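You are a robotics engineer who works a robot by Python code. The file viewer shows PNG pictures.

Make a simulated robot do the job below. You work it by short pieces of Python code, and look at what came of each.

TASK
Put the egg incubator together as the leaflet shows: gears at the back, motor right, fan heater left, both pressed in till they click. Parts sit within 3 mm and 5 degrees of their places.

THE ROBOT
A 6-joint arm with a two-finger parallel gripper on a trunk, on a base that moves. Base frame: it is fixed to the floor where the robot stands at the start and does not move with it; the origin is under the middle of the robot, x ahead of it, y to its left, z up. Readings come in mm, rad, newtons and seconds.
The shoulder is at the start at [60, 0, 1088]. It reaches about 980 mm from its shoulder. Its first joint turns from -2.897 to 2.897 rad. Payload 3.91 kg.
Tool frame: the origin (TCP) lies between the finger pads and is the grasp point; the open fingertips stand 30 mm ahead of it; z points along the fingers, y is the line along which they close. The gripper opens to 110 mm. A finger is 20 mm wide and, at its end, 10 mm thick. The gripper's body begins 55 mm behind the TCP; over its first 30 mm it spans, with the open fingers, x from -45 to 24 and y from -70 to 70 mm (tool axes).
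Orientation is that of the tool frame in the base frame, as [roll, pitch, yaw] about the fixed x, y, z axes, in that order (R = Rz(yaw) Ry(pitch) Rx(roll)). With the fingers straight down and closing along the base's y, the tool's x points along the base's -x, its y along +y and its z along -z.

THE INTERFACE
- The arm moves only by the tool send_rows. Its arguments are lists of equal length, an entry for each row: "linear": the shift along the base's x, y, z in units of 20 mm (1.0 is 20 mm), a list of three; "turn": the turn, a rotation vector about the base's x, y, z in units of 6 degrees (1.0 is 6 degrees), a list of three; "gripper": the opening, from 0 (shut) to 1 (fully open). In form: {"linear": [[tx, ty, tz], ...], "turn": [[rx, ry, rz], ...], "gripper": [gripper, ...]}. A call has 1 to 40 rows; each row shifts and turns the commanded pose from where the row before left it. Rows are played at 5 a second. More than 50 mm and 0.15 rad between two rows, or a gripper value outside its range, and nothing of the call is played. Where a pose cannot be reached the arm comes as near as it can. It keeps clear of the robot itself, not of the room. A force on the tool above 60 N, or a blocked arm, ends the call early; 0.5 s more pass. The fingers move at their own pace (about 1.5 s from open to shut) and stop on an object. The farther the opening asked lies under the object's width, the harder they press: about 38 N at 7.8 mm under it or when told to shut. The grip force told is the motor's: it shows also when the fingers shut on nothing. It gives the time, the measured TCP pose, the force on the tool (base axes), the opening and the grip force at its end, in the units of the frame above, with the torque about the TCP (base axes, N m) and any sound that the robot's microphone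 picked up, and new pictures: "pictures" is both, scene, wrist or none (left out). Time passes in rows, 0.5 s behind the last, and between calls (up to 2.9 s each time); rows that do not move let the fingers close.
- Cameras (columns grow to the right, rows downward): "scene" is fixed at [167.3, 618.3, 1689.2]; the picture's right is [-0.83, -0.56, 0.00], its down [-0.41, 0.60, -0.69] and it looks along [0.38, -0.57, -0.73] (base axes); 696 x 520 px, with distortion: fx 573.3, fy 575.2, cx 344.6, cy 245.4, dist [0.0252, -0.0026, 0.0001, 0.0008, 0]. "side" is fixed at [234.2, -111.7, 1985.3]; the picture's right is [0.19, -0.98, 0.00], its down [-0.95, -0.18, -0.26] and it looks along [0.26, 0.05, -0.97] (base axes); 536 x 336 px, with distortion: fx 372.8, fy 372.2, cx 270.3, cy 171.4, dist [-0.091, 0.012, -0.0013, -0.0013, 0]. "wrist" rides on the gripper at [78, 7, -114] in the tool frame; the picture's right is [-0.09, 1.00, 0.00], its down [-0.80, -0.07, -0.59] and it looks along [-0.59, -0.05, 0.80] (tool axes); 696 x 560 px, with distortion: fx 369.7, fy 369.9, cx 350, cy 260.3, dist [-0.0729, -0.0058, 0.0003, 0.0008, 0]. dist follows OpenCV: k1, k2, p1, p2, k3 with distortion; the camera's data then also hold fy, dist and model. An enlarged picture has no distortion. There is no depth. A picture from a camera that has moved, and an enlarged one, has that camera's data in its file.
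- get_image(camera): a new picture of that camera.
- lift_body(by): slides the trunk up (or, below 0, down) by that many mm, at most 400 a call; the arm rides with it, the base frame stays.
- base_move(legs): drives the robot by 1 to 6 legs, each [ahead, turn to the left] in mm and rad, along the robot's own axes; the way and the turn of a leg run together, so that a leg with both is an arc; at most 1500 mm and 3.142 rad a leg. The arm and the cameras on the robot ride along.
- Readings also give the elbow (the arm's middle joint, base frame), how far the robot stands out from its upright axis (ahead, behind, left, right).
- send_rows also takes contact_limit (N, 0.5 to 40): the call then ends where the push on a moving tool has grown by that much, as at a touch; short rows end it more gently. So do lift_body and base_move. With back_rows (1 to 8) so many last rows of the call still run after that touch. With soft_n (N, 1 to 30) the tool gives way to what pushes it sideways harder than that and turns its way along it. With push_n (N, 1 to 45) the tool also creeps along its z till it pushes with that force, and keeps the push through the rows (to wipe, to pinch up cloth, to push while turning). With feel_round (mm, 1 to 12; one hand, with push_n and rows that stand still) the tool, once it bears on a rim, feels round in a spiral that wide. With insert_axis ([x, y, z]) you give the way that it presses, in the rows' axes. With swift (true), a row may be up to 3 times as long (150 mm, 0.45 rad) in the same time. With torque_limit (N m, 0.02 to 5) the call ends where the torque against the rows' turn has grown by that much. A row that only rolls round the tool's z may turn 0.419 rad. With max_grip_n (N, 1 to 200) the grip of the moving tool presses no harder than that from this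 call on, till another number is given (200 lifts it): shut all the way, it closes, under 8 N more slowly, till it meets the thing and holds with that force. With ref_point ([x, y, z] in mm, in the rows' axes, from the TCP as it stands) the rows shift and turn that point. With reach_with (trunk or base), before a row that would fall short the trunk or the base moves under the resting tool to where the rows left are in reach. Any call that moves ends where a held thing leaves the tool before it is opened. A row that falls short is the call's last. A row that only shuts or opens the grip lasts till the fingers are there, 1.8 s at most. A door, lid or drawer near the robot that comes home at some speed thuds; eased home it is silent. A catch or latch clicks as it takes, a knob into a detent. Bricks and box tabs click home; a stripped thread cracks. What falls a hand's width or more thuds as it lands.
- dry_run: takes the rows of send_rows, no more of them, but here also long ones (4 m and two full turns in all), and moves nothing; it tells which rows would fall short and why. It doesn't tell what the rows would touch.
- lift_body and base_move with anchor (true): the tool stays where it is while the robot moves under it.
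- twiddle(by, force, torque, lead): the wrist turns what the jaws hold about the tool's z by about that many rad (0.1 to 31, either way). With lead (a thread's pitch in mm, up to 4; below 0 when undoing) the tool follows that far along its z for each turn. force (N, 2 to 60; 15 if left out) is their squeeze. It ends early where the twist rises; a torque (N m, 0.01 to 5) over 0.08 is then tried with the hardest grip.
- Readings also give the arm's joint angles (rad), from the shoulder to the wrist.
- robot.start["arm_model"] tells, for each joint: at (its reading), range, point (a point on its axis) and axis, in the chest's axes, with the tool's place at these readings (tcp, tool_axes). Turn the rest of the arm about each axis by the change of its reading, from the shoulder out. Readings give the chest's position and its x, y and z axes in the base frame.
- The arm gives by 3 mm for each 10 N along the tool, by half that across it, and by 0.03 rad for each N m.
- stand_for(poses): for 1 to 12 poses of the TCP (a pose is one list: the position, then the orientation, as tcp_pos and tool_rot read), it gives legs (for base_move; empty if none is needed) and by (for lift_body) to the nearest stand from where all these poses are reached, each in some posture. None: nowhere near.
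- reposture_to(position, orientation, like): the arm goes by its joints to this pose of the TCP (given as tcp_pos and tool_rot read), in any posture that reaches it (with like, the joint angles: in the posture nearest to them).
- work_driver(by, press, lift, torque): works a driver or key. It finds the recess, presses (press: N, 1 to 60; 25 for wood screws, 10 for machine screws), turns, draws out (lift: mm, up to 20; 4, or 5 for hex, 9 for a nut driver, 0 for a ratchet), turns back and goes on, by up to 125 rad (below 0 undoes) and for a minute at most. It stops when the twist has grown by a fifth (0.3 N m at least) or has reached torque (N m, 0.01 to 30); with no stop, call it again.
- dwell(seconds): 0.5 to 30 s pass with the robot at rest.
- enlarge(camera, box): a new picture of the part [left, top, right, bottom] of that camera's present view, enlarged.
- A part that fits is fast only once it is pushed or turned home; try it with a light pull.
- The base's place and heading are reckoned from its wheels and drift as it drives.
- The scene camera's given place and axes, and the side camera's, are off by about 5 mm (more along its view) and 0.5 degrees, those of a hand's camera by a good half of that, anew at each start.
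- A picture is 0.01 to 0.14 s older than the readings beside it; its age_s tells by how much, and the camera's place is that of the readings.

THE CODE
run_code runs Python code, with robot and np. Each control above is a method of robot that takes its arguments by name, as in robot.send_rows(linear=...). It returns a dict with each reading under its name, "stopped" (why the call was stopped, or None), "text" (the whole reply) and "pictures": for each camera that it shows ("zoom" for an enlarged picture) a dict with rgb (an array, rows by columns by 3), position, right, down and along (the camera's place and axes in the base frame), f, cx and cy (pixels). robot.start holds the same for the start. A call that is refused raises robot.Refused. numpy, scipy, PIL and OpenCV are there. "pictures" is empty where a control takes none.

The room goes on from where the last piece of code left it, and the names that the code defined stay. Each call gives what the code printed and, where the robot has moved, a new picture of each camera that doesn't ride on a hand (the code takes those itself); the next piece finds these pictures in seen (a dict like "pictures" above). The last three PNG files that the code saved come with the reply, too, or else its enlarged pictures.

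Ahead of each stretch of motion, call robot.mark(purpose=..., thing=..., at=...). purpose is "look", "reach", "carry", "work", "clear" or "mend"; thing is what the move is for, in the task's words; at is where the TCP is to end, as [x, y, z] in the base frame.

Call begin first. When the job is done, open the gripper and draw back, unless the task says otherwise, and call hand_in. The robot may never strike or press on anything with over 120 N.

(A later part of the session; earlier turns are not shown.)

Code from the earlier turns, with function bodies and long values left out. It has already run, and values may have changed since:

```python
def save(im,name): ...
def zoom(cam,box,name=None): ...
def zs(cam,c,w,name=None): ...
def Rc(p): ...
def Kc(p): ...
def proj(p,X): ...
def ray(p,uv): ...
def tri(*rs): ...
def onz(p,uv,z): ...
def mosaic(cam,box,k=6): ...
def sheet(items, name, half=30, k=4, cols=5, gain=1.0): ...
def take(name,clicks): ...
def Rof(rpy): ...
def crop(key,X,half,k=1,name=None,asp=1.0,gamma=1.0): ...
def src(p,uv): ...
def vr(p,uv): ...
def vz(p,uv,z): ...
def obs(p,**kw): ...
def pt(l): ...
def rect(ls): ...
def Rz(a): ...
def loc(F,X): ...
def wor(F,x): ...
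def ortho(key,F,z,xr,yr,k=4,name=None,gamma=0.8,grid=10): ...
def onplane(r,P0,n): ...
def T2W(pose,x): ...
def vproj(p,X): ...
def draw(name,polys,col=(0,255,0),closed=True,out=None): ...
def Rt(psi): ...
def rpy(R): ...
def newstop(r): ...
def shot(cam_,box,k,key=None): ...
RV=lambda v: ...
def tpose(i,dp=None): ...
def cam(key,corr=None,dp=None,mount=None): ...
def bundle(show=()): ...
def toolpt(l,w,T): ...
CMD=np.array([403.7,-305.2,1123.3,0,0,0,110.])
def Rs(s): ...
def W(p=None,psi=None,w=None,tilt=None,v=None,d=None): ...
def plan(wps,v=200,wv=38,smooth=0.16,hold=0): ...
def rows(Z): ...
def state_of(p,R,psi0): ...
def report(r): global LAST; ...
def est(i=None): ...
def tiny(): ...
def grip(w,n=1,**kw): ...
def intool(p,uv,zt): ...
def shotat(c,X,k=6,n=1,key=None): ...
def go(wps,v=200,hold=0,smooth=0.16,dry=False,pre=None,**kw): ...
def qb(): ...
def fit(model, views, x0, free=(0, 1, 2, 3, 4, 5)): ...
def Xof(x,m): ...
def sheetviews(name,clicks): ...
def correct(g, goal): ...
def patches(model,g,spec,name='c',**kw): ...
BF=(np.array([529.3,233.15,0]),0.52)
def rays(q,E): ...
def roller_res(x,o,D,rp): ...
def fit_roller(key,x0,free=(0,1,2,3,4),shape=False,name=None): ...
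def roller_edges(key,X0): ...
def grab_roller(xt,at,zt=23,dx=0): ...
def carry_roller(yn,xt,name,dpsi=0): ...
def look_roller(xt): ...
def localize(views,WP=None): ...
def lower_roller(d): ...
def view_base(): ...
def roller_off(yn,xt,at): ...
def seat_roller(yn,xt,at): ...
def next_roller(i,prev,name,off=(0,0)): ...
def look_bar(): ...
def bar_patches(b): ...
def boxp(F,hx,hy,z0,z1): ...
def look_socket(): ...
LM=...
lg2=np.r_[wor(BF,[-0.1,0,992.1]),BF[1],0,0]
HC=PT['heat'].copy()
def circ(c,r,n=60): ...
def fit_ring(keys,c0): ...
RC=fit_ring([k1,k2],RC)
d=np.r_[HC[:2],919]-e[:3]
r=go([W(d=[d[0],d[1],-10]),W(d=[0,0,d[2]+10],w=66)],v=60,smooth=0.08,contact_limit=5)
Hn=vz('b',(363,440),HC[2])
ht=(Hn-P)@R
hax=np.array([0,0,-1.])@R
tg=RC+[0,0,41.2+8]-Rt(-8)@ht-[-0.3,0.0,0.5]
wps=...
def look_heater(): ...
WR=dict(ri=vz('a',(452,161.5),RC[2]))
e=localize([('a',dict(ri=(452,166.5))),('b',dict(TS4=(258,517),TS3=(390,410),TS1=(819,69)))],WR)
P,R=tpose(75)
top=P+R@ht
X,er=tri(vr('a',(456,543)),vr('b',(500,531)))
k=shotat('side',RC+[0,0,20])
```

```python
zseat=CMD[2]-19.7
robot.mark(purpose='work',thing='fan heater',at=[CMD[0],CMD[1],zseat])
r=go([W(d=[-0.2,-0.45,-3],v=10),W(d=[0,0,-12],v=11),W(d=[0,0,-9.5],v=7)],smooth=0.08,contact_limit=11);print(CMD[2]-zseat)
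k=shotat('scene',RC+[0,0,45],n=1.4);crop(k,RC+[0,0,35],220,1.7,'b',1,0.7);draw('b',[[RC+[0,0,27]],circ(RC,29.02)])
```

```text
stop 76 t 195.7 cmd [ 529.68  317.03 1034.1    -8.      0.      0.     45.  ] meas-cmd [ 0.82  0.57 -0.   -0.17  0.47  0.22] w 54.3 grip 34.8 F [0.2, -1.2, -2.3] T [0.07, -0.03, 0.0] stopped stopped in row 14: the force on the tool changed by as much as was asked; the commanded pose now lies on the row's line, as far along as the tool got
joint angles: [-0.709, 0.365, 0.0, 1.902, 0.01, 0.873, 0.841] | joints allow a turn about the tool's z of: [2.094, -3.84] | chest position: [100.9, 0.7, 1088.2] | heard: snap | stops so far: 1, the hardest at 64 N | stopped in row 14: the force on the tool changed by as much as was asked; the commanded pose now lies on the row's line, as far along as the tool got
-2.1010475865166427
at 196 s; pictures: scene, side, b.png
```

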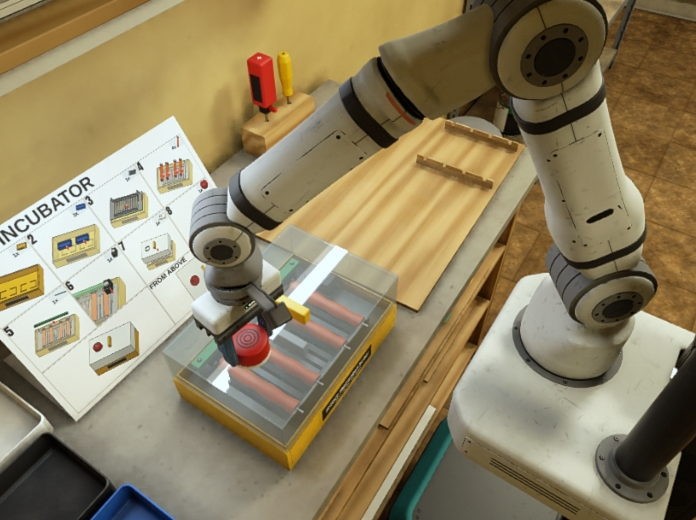

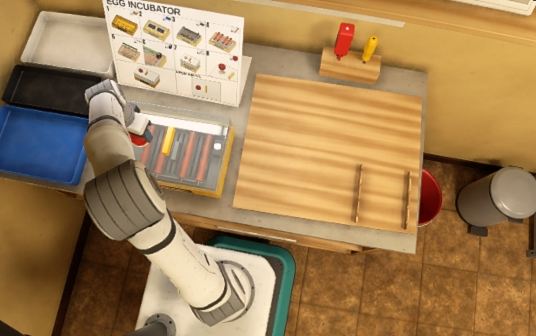

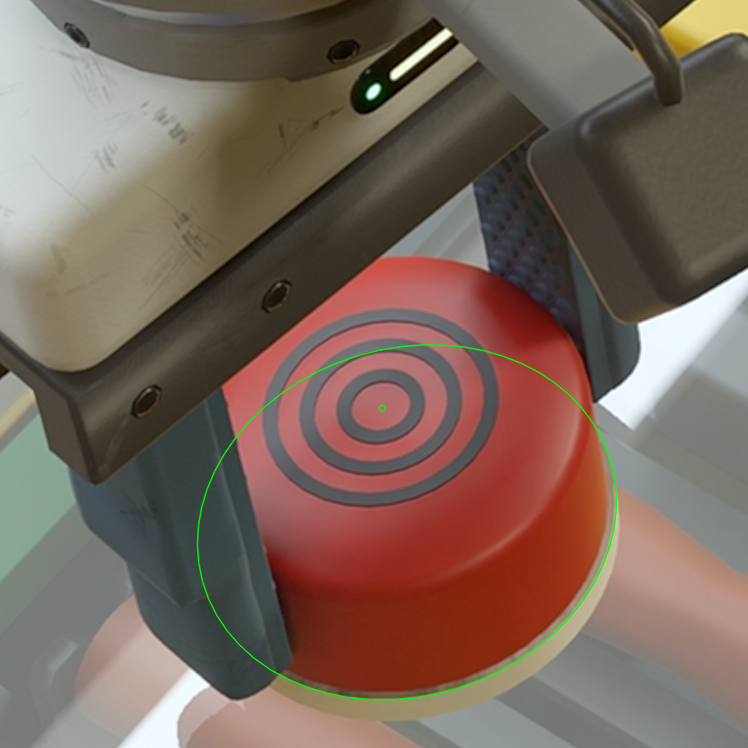

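```python
r=go([W(d=[0,0,0.7],v=3)],smooth=0.05,hold=4)
k=shotat('scene',RC+[0,0,45],n=1.4);crop(k,RC+[0,0,35],220,1.4,'b',1,0.7);draw('b',[[RC+[0,0,27]],circ(RC,29.02)])
```

```text
stop 77 t 197.2 cmd [ 529.68  317.03 1034.8    -8.      0.      0.     45.  ] meas-cmd [ 1.22  0.27 -0.7  -0.17  0.47  0.22] w 54.3 grip 35.1 F [-1.7, 1.1, 0.6] T [0.06, -0.01, -0.02] stopped None
mean force: [-1.26, 1.41, 0.16] | joint angles: [-0.707, 0.365, 0.0, 1.902, 0.012, 0.873, 0.84] | joints allow a turn about the tool's z of: [2.094, -3.84] | chest position: [100.6, 0.8, 1088.3] | stops so far: 1, the hardest at 64 N
at 197 s; pictures: scene, side, b.png
```

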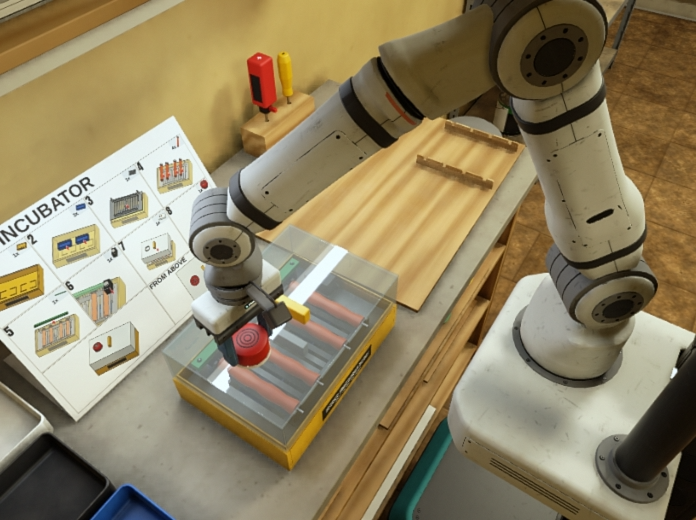

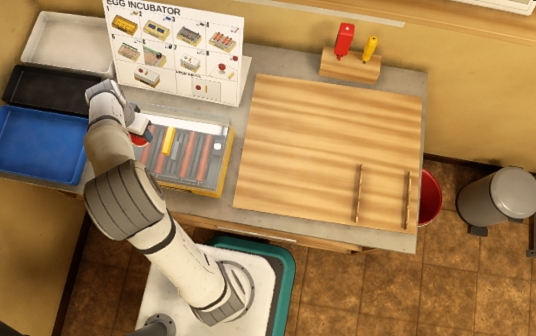

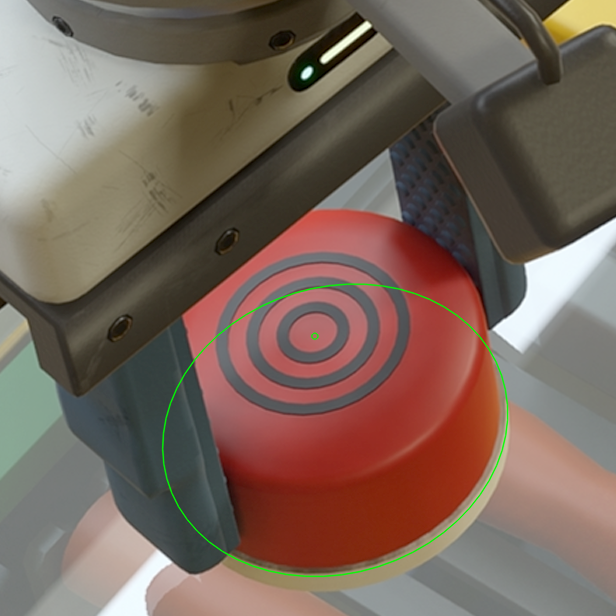

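```python
r=go([W(d=[0,0,1.7],v=4)],smooth=0.05,hold=4)
k=shotat('scene',RC+[0,0,45],n=1.4);crop(k,RC+[0,0,35],220,1.4,'b',1,0.7);draw('b',[[RC+[0,0,27]],circ(RC,29.02)])
```

```text
stop 78 t 198.9 cmd [ 529.68  317.03 1036.5    -8.      0.      0.     45.  ] meas-cmd [ 0.22 -1.13 -1.2  -0.11  0.47  0.22] w 54.3 grip 34.9 F [-0.1, 1.0, -4.8] T [0.04, -0.01, 0.02] stopped None
mean force: [0.08, 0.62, -4.45] | joint angles: [-0.707, 0.361, 0.0, 1.906, 0.012, 0.871, 0.84] | joints allow a turn about the tool's z of: [2.094, -3.84] | chest position: [101.1, 0.9, 1088.3] | stops so far: 1, the hardest at 64 N
at 199 s; pictures: scene, side, b.png
```

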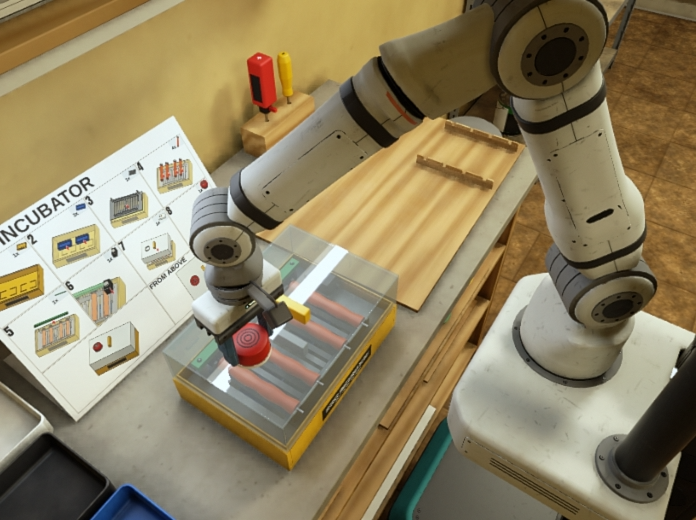

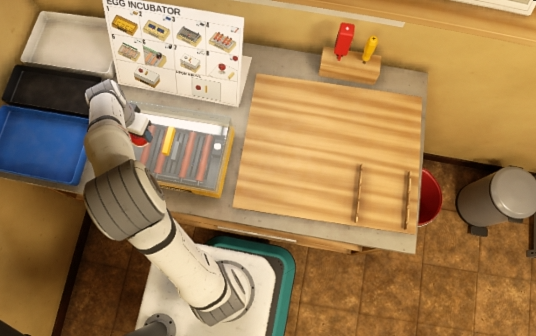

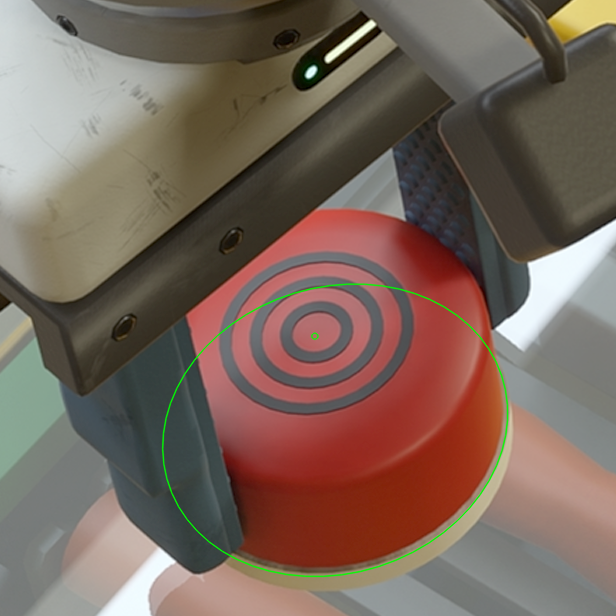

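```python
p=CMD[:3].copy()
robot.mark(purpose='clear',thing='fan heater',at=[480,20,1130])
go([W(d=[0,0,-1.3],v=7),W(w=72)],smooth=0,hold=2)
go([W(d=[0,0,45],v=100),W([525,280,1118],w=85),W([480,20,1130],psi=0,w=110)])
k1=shot('scene',[155,215,410,475],6);crop(k1,wor(BF,[0,0,945]),760,0.8,'a',1,0.8)
k2=shot('side',[100,95,243,200],6);crop(k2,wor(BF,[0,0,950]),420,1.4,'b',0.75,0.8)
patches(LM,lg2,[('scene',['D1','D2','D3','D4','D4b']),('side',['D1','D2','D3','D4','D3b'])],cols=5,half=30)
```

```text
stop 79 t 200.2 cmd [ 529.68  317.03 1035.2    -8.      0.      0.     72.  ] meas-cmd [ 1.52 -0.83  0.5  -0.11  0.15 -0.02] w 72.4 grip 0.1 F [0.3, -0.7, 0.2] T [0.0, 0.01, -0.01] stopped None
mean force: [0.14, 0.07, -0.06] | joint angles: [-0.712, 0.363, 0.0, 1.902, 0.0, 0.874, 0.852] | joints allow a turn about the tool's z of: [2.094, -3.84] | chest position: [100.8, 0.7, 1088.3] | stops so far: 1, the hardest at 64 N
stop 80 t 203.5 cmd [ 480.   20. 1130.    0.    0.    0.  110.] meas-cmd [ 0.3  -1.4  -0.5  -0.15  0.26 -0.06] w 108.6 grip 0.1 F [-0.9, -1.1, 0.6] T [0.01, 0.03, -0.04] stopped None
joint angles: [-0.058, -0.147, 0.0, 2.244, 0.005, 1.042, 0.056] | joints allow a turn about the tool's z of: [2.967, -2.967] | chest position: [100.6, 0.6, 1088.3] | stops so far: 1, the hardest at 64 N
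at 203 s; pictures: scene, side, a.png, b.png, c.png
```

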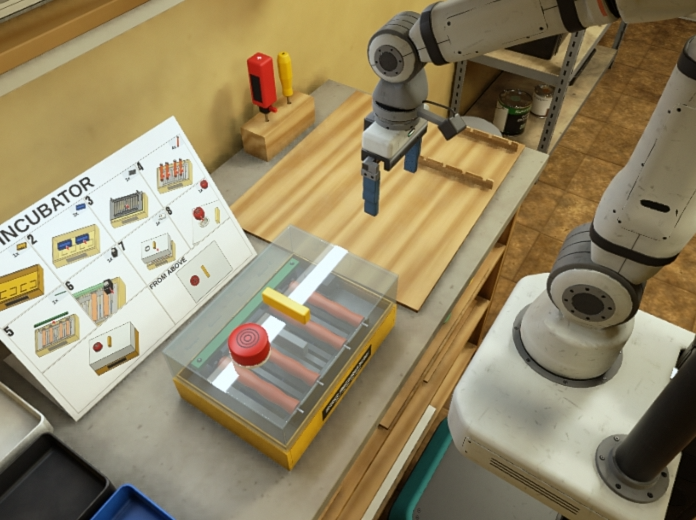

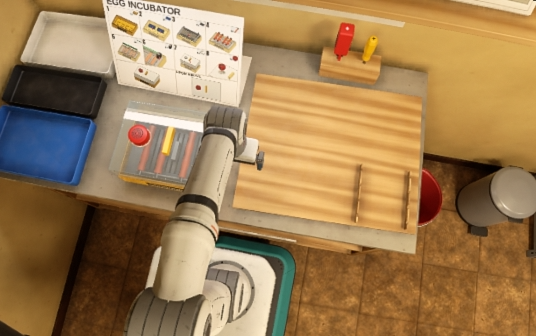

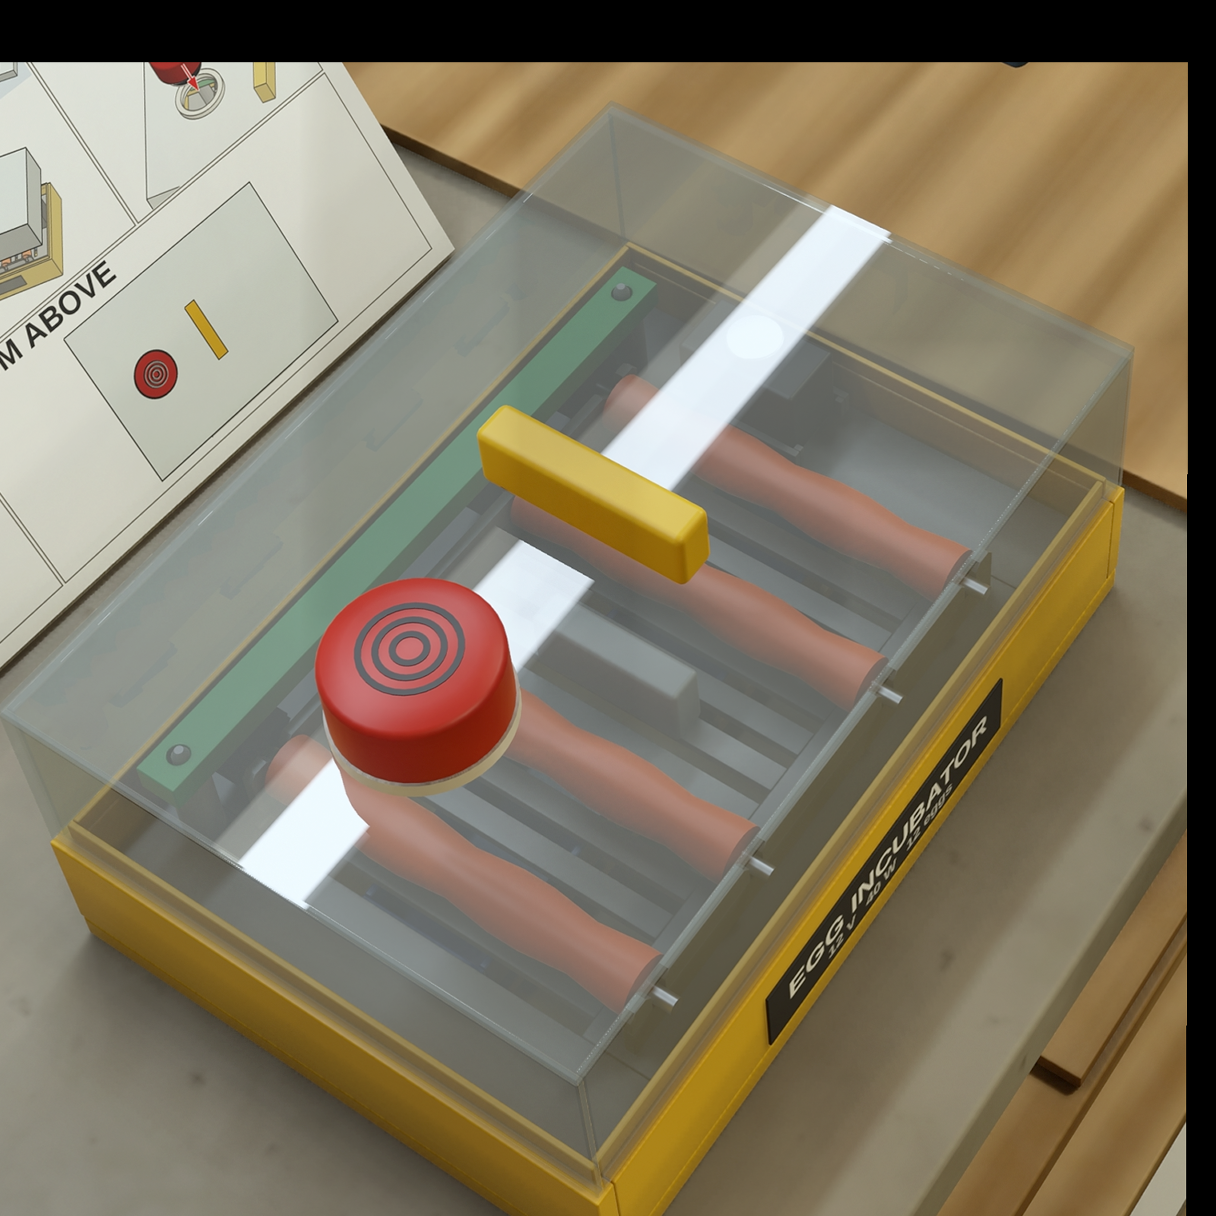

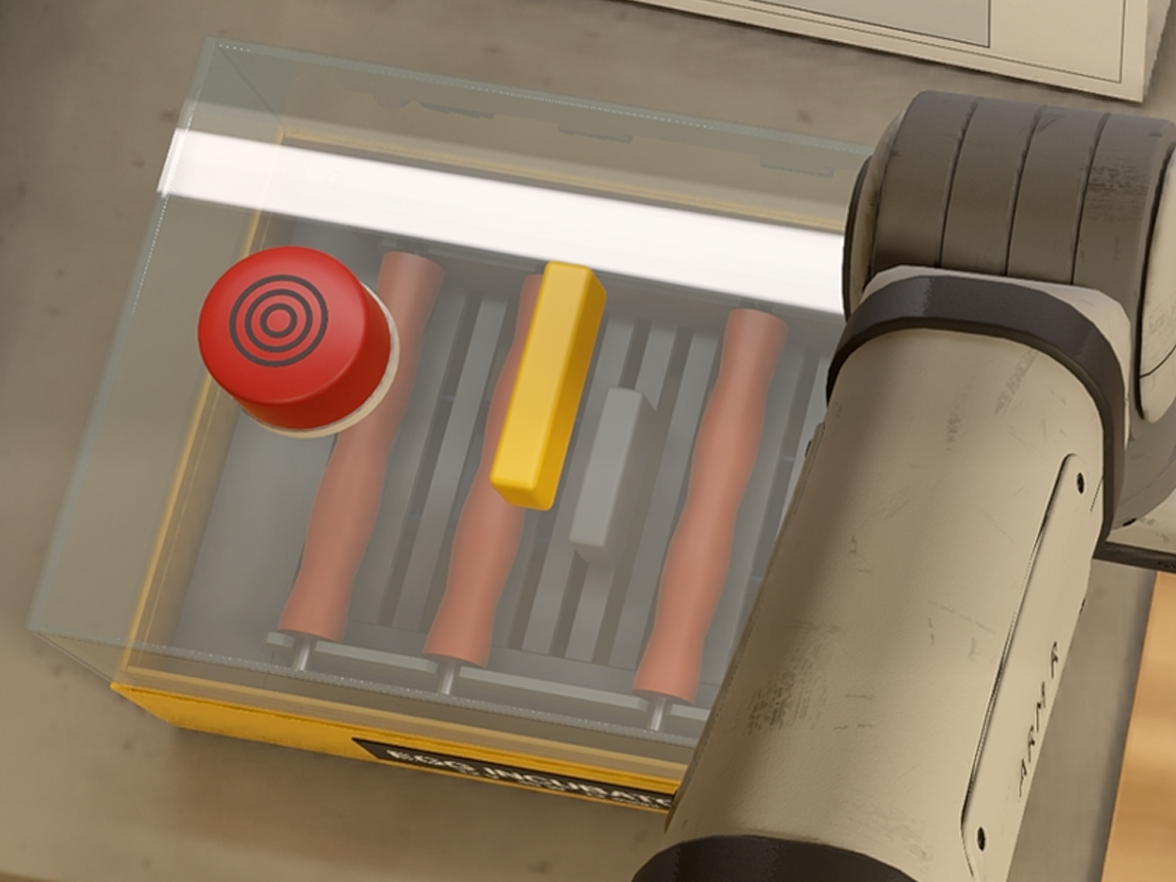

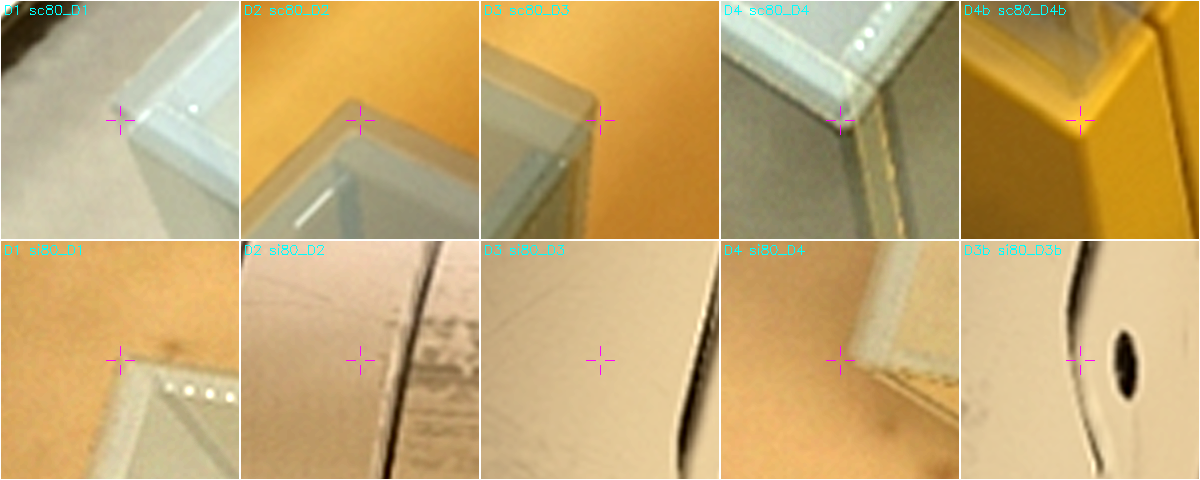

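```python
lg=fit(LM,sheetviews('c',[(108,104),(352,97),(598,100),(838,106),None,(121,353),None,None,(848,358),None]),lg2)
print('lid foot',loc(BF,Xof(lg,[0,0,-75])),'yaw',lg[3]-BF[1])
print('heater top',loc(BF,tri(vr('a',(410,649)),vr('b',(278,320)))[0]));tiny()
```

```text
fit [529.85 232.74 993.05   0.57  -0.15  -0.21] res [ 1.5 -0.1 -0.  -0.3 -0.9  0.2  0.   0.1 -0.1  0.  -0.7 -0.4]
lid foot [  0.83  -0.62 918.05] yaw 0.05387249993641552
heater top [   0.59   84.26 1025.74]
at 203 s; pictures: n.png
```

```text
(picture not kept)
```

Request:
hand_in()

```text
Handed in.
```

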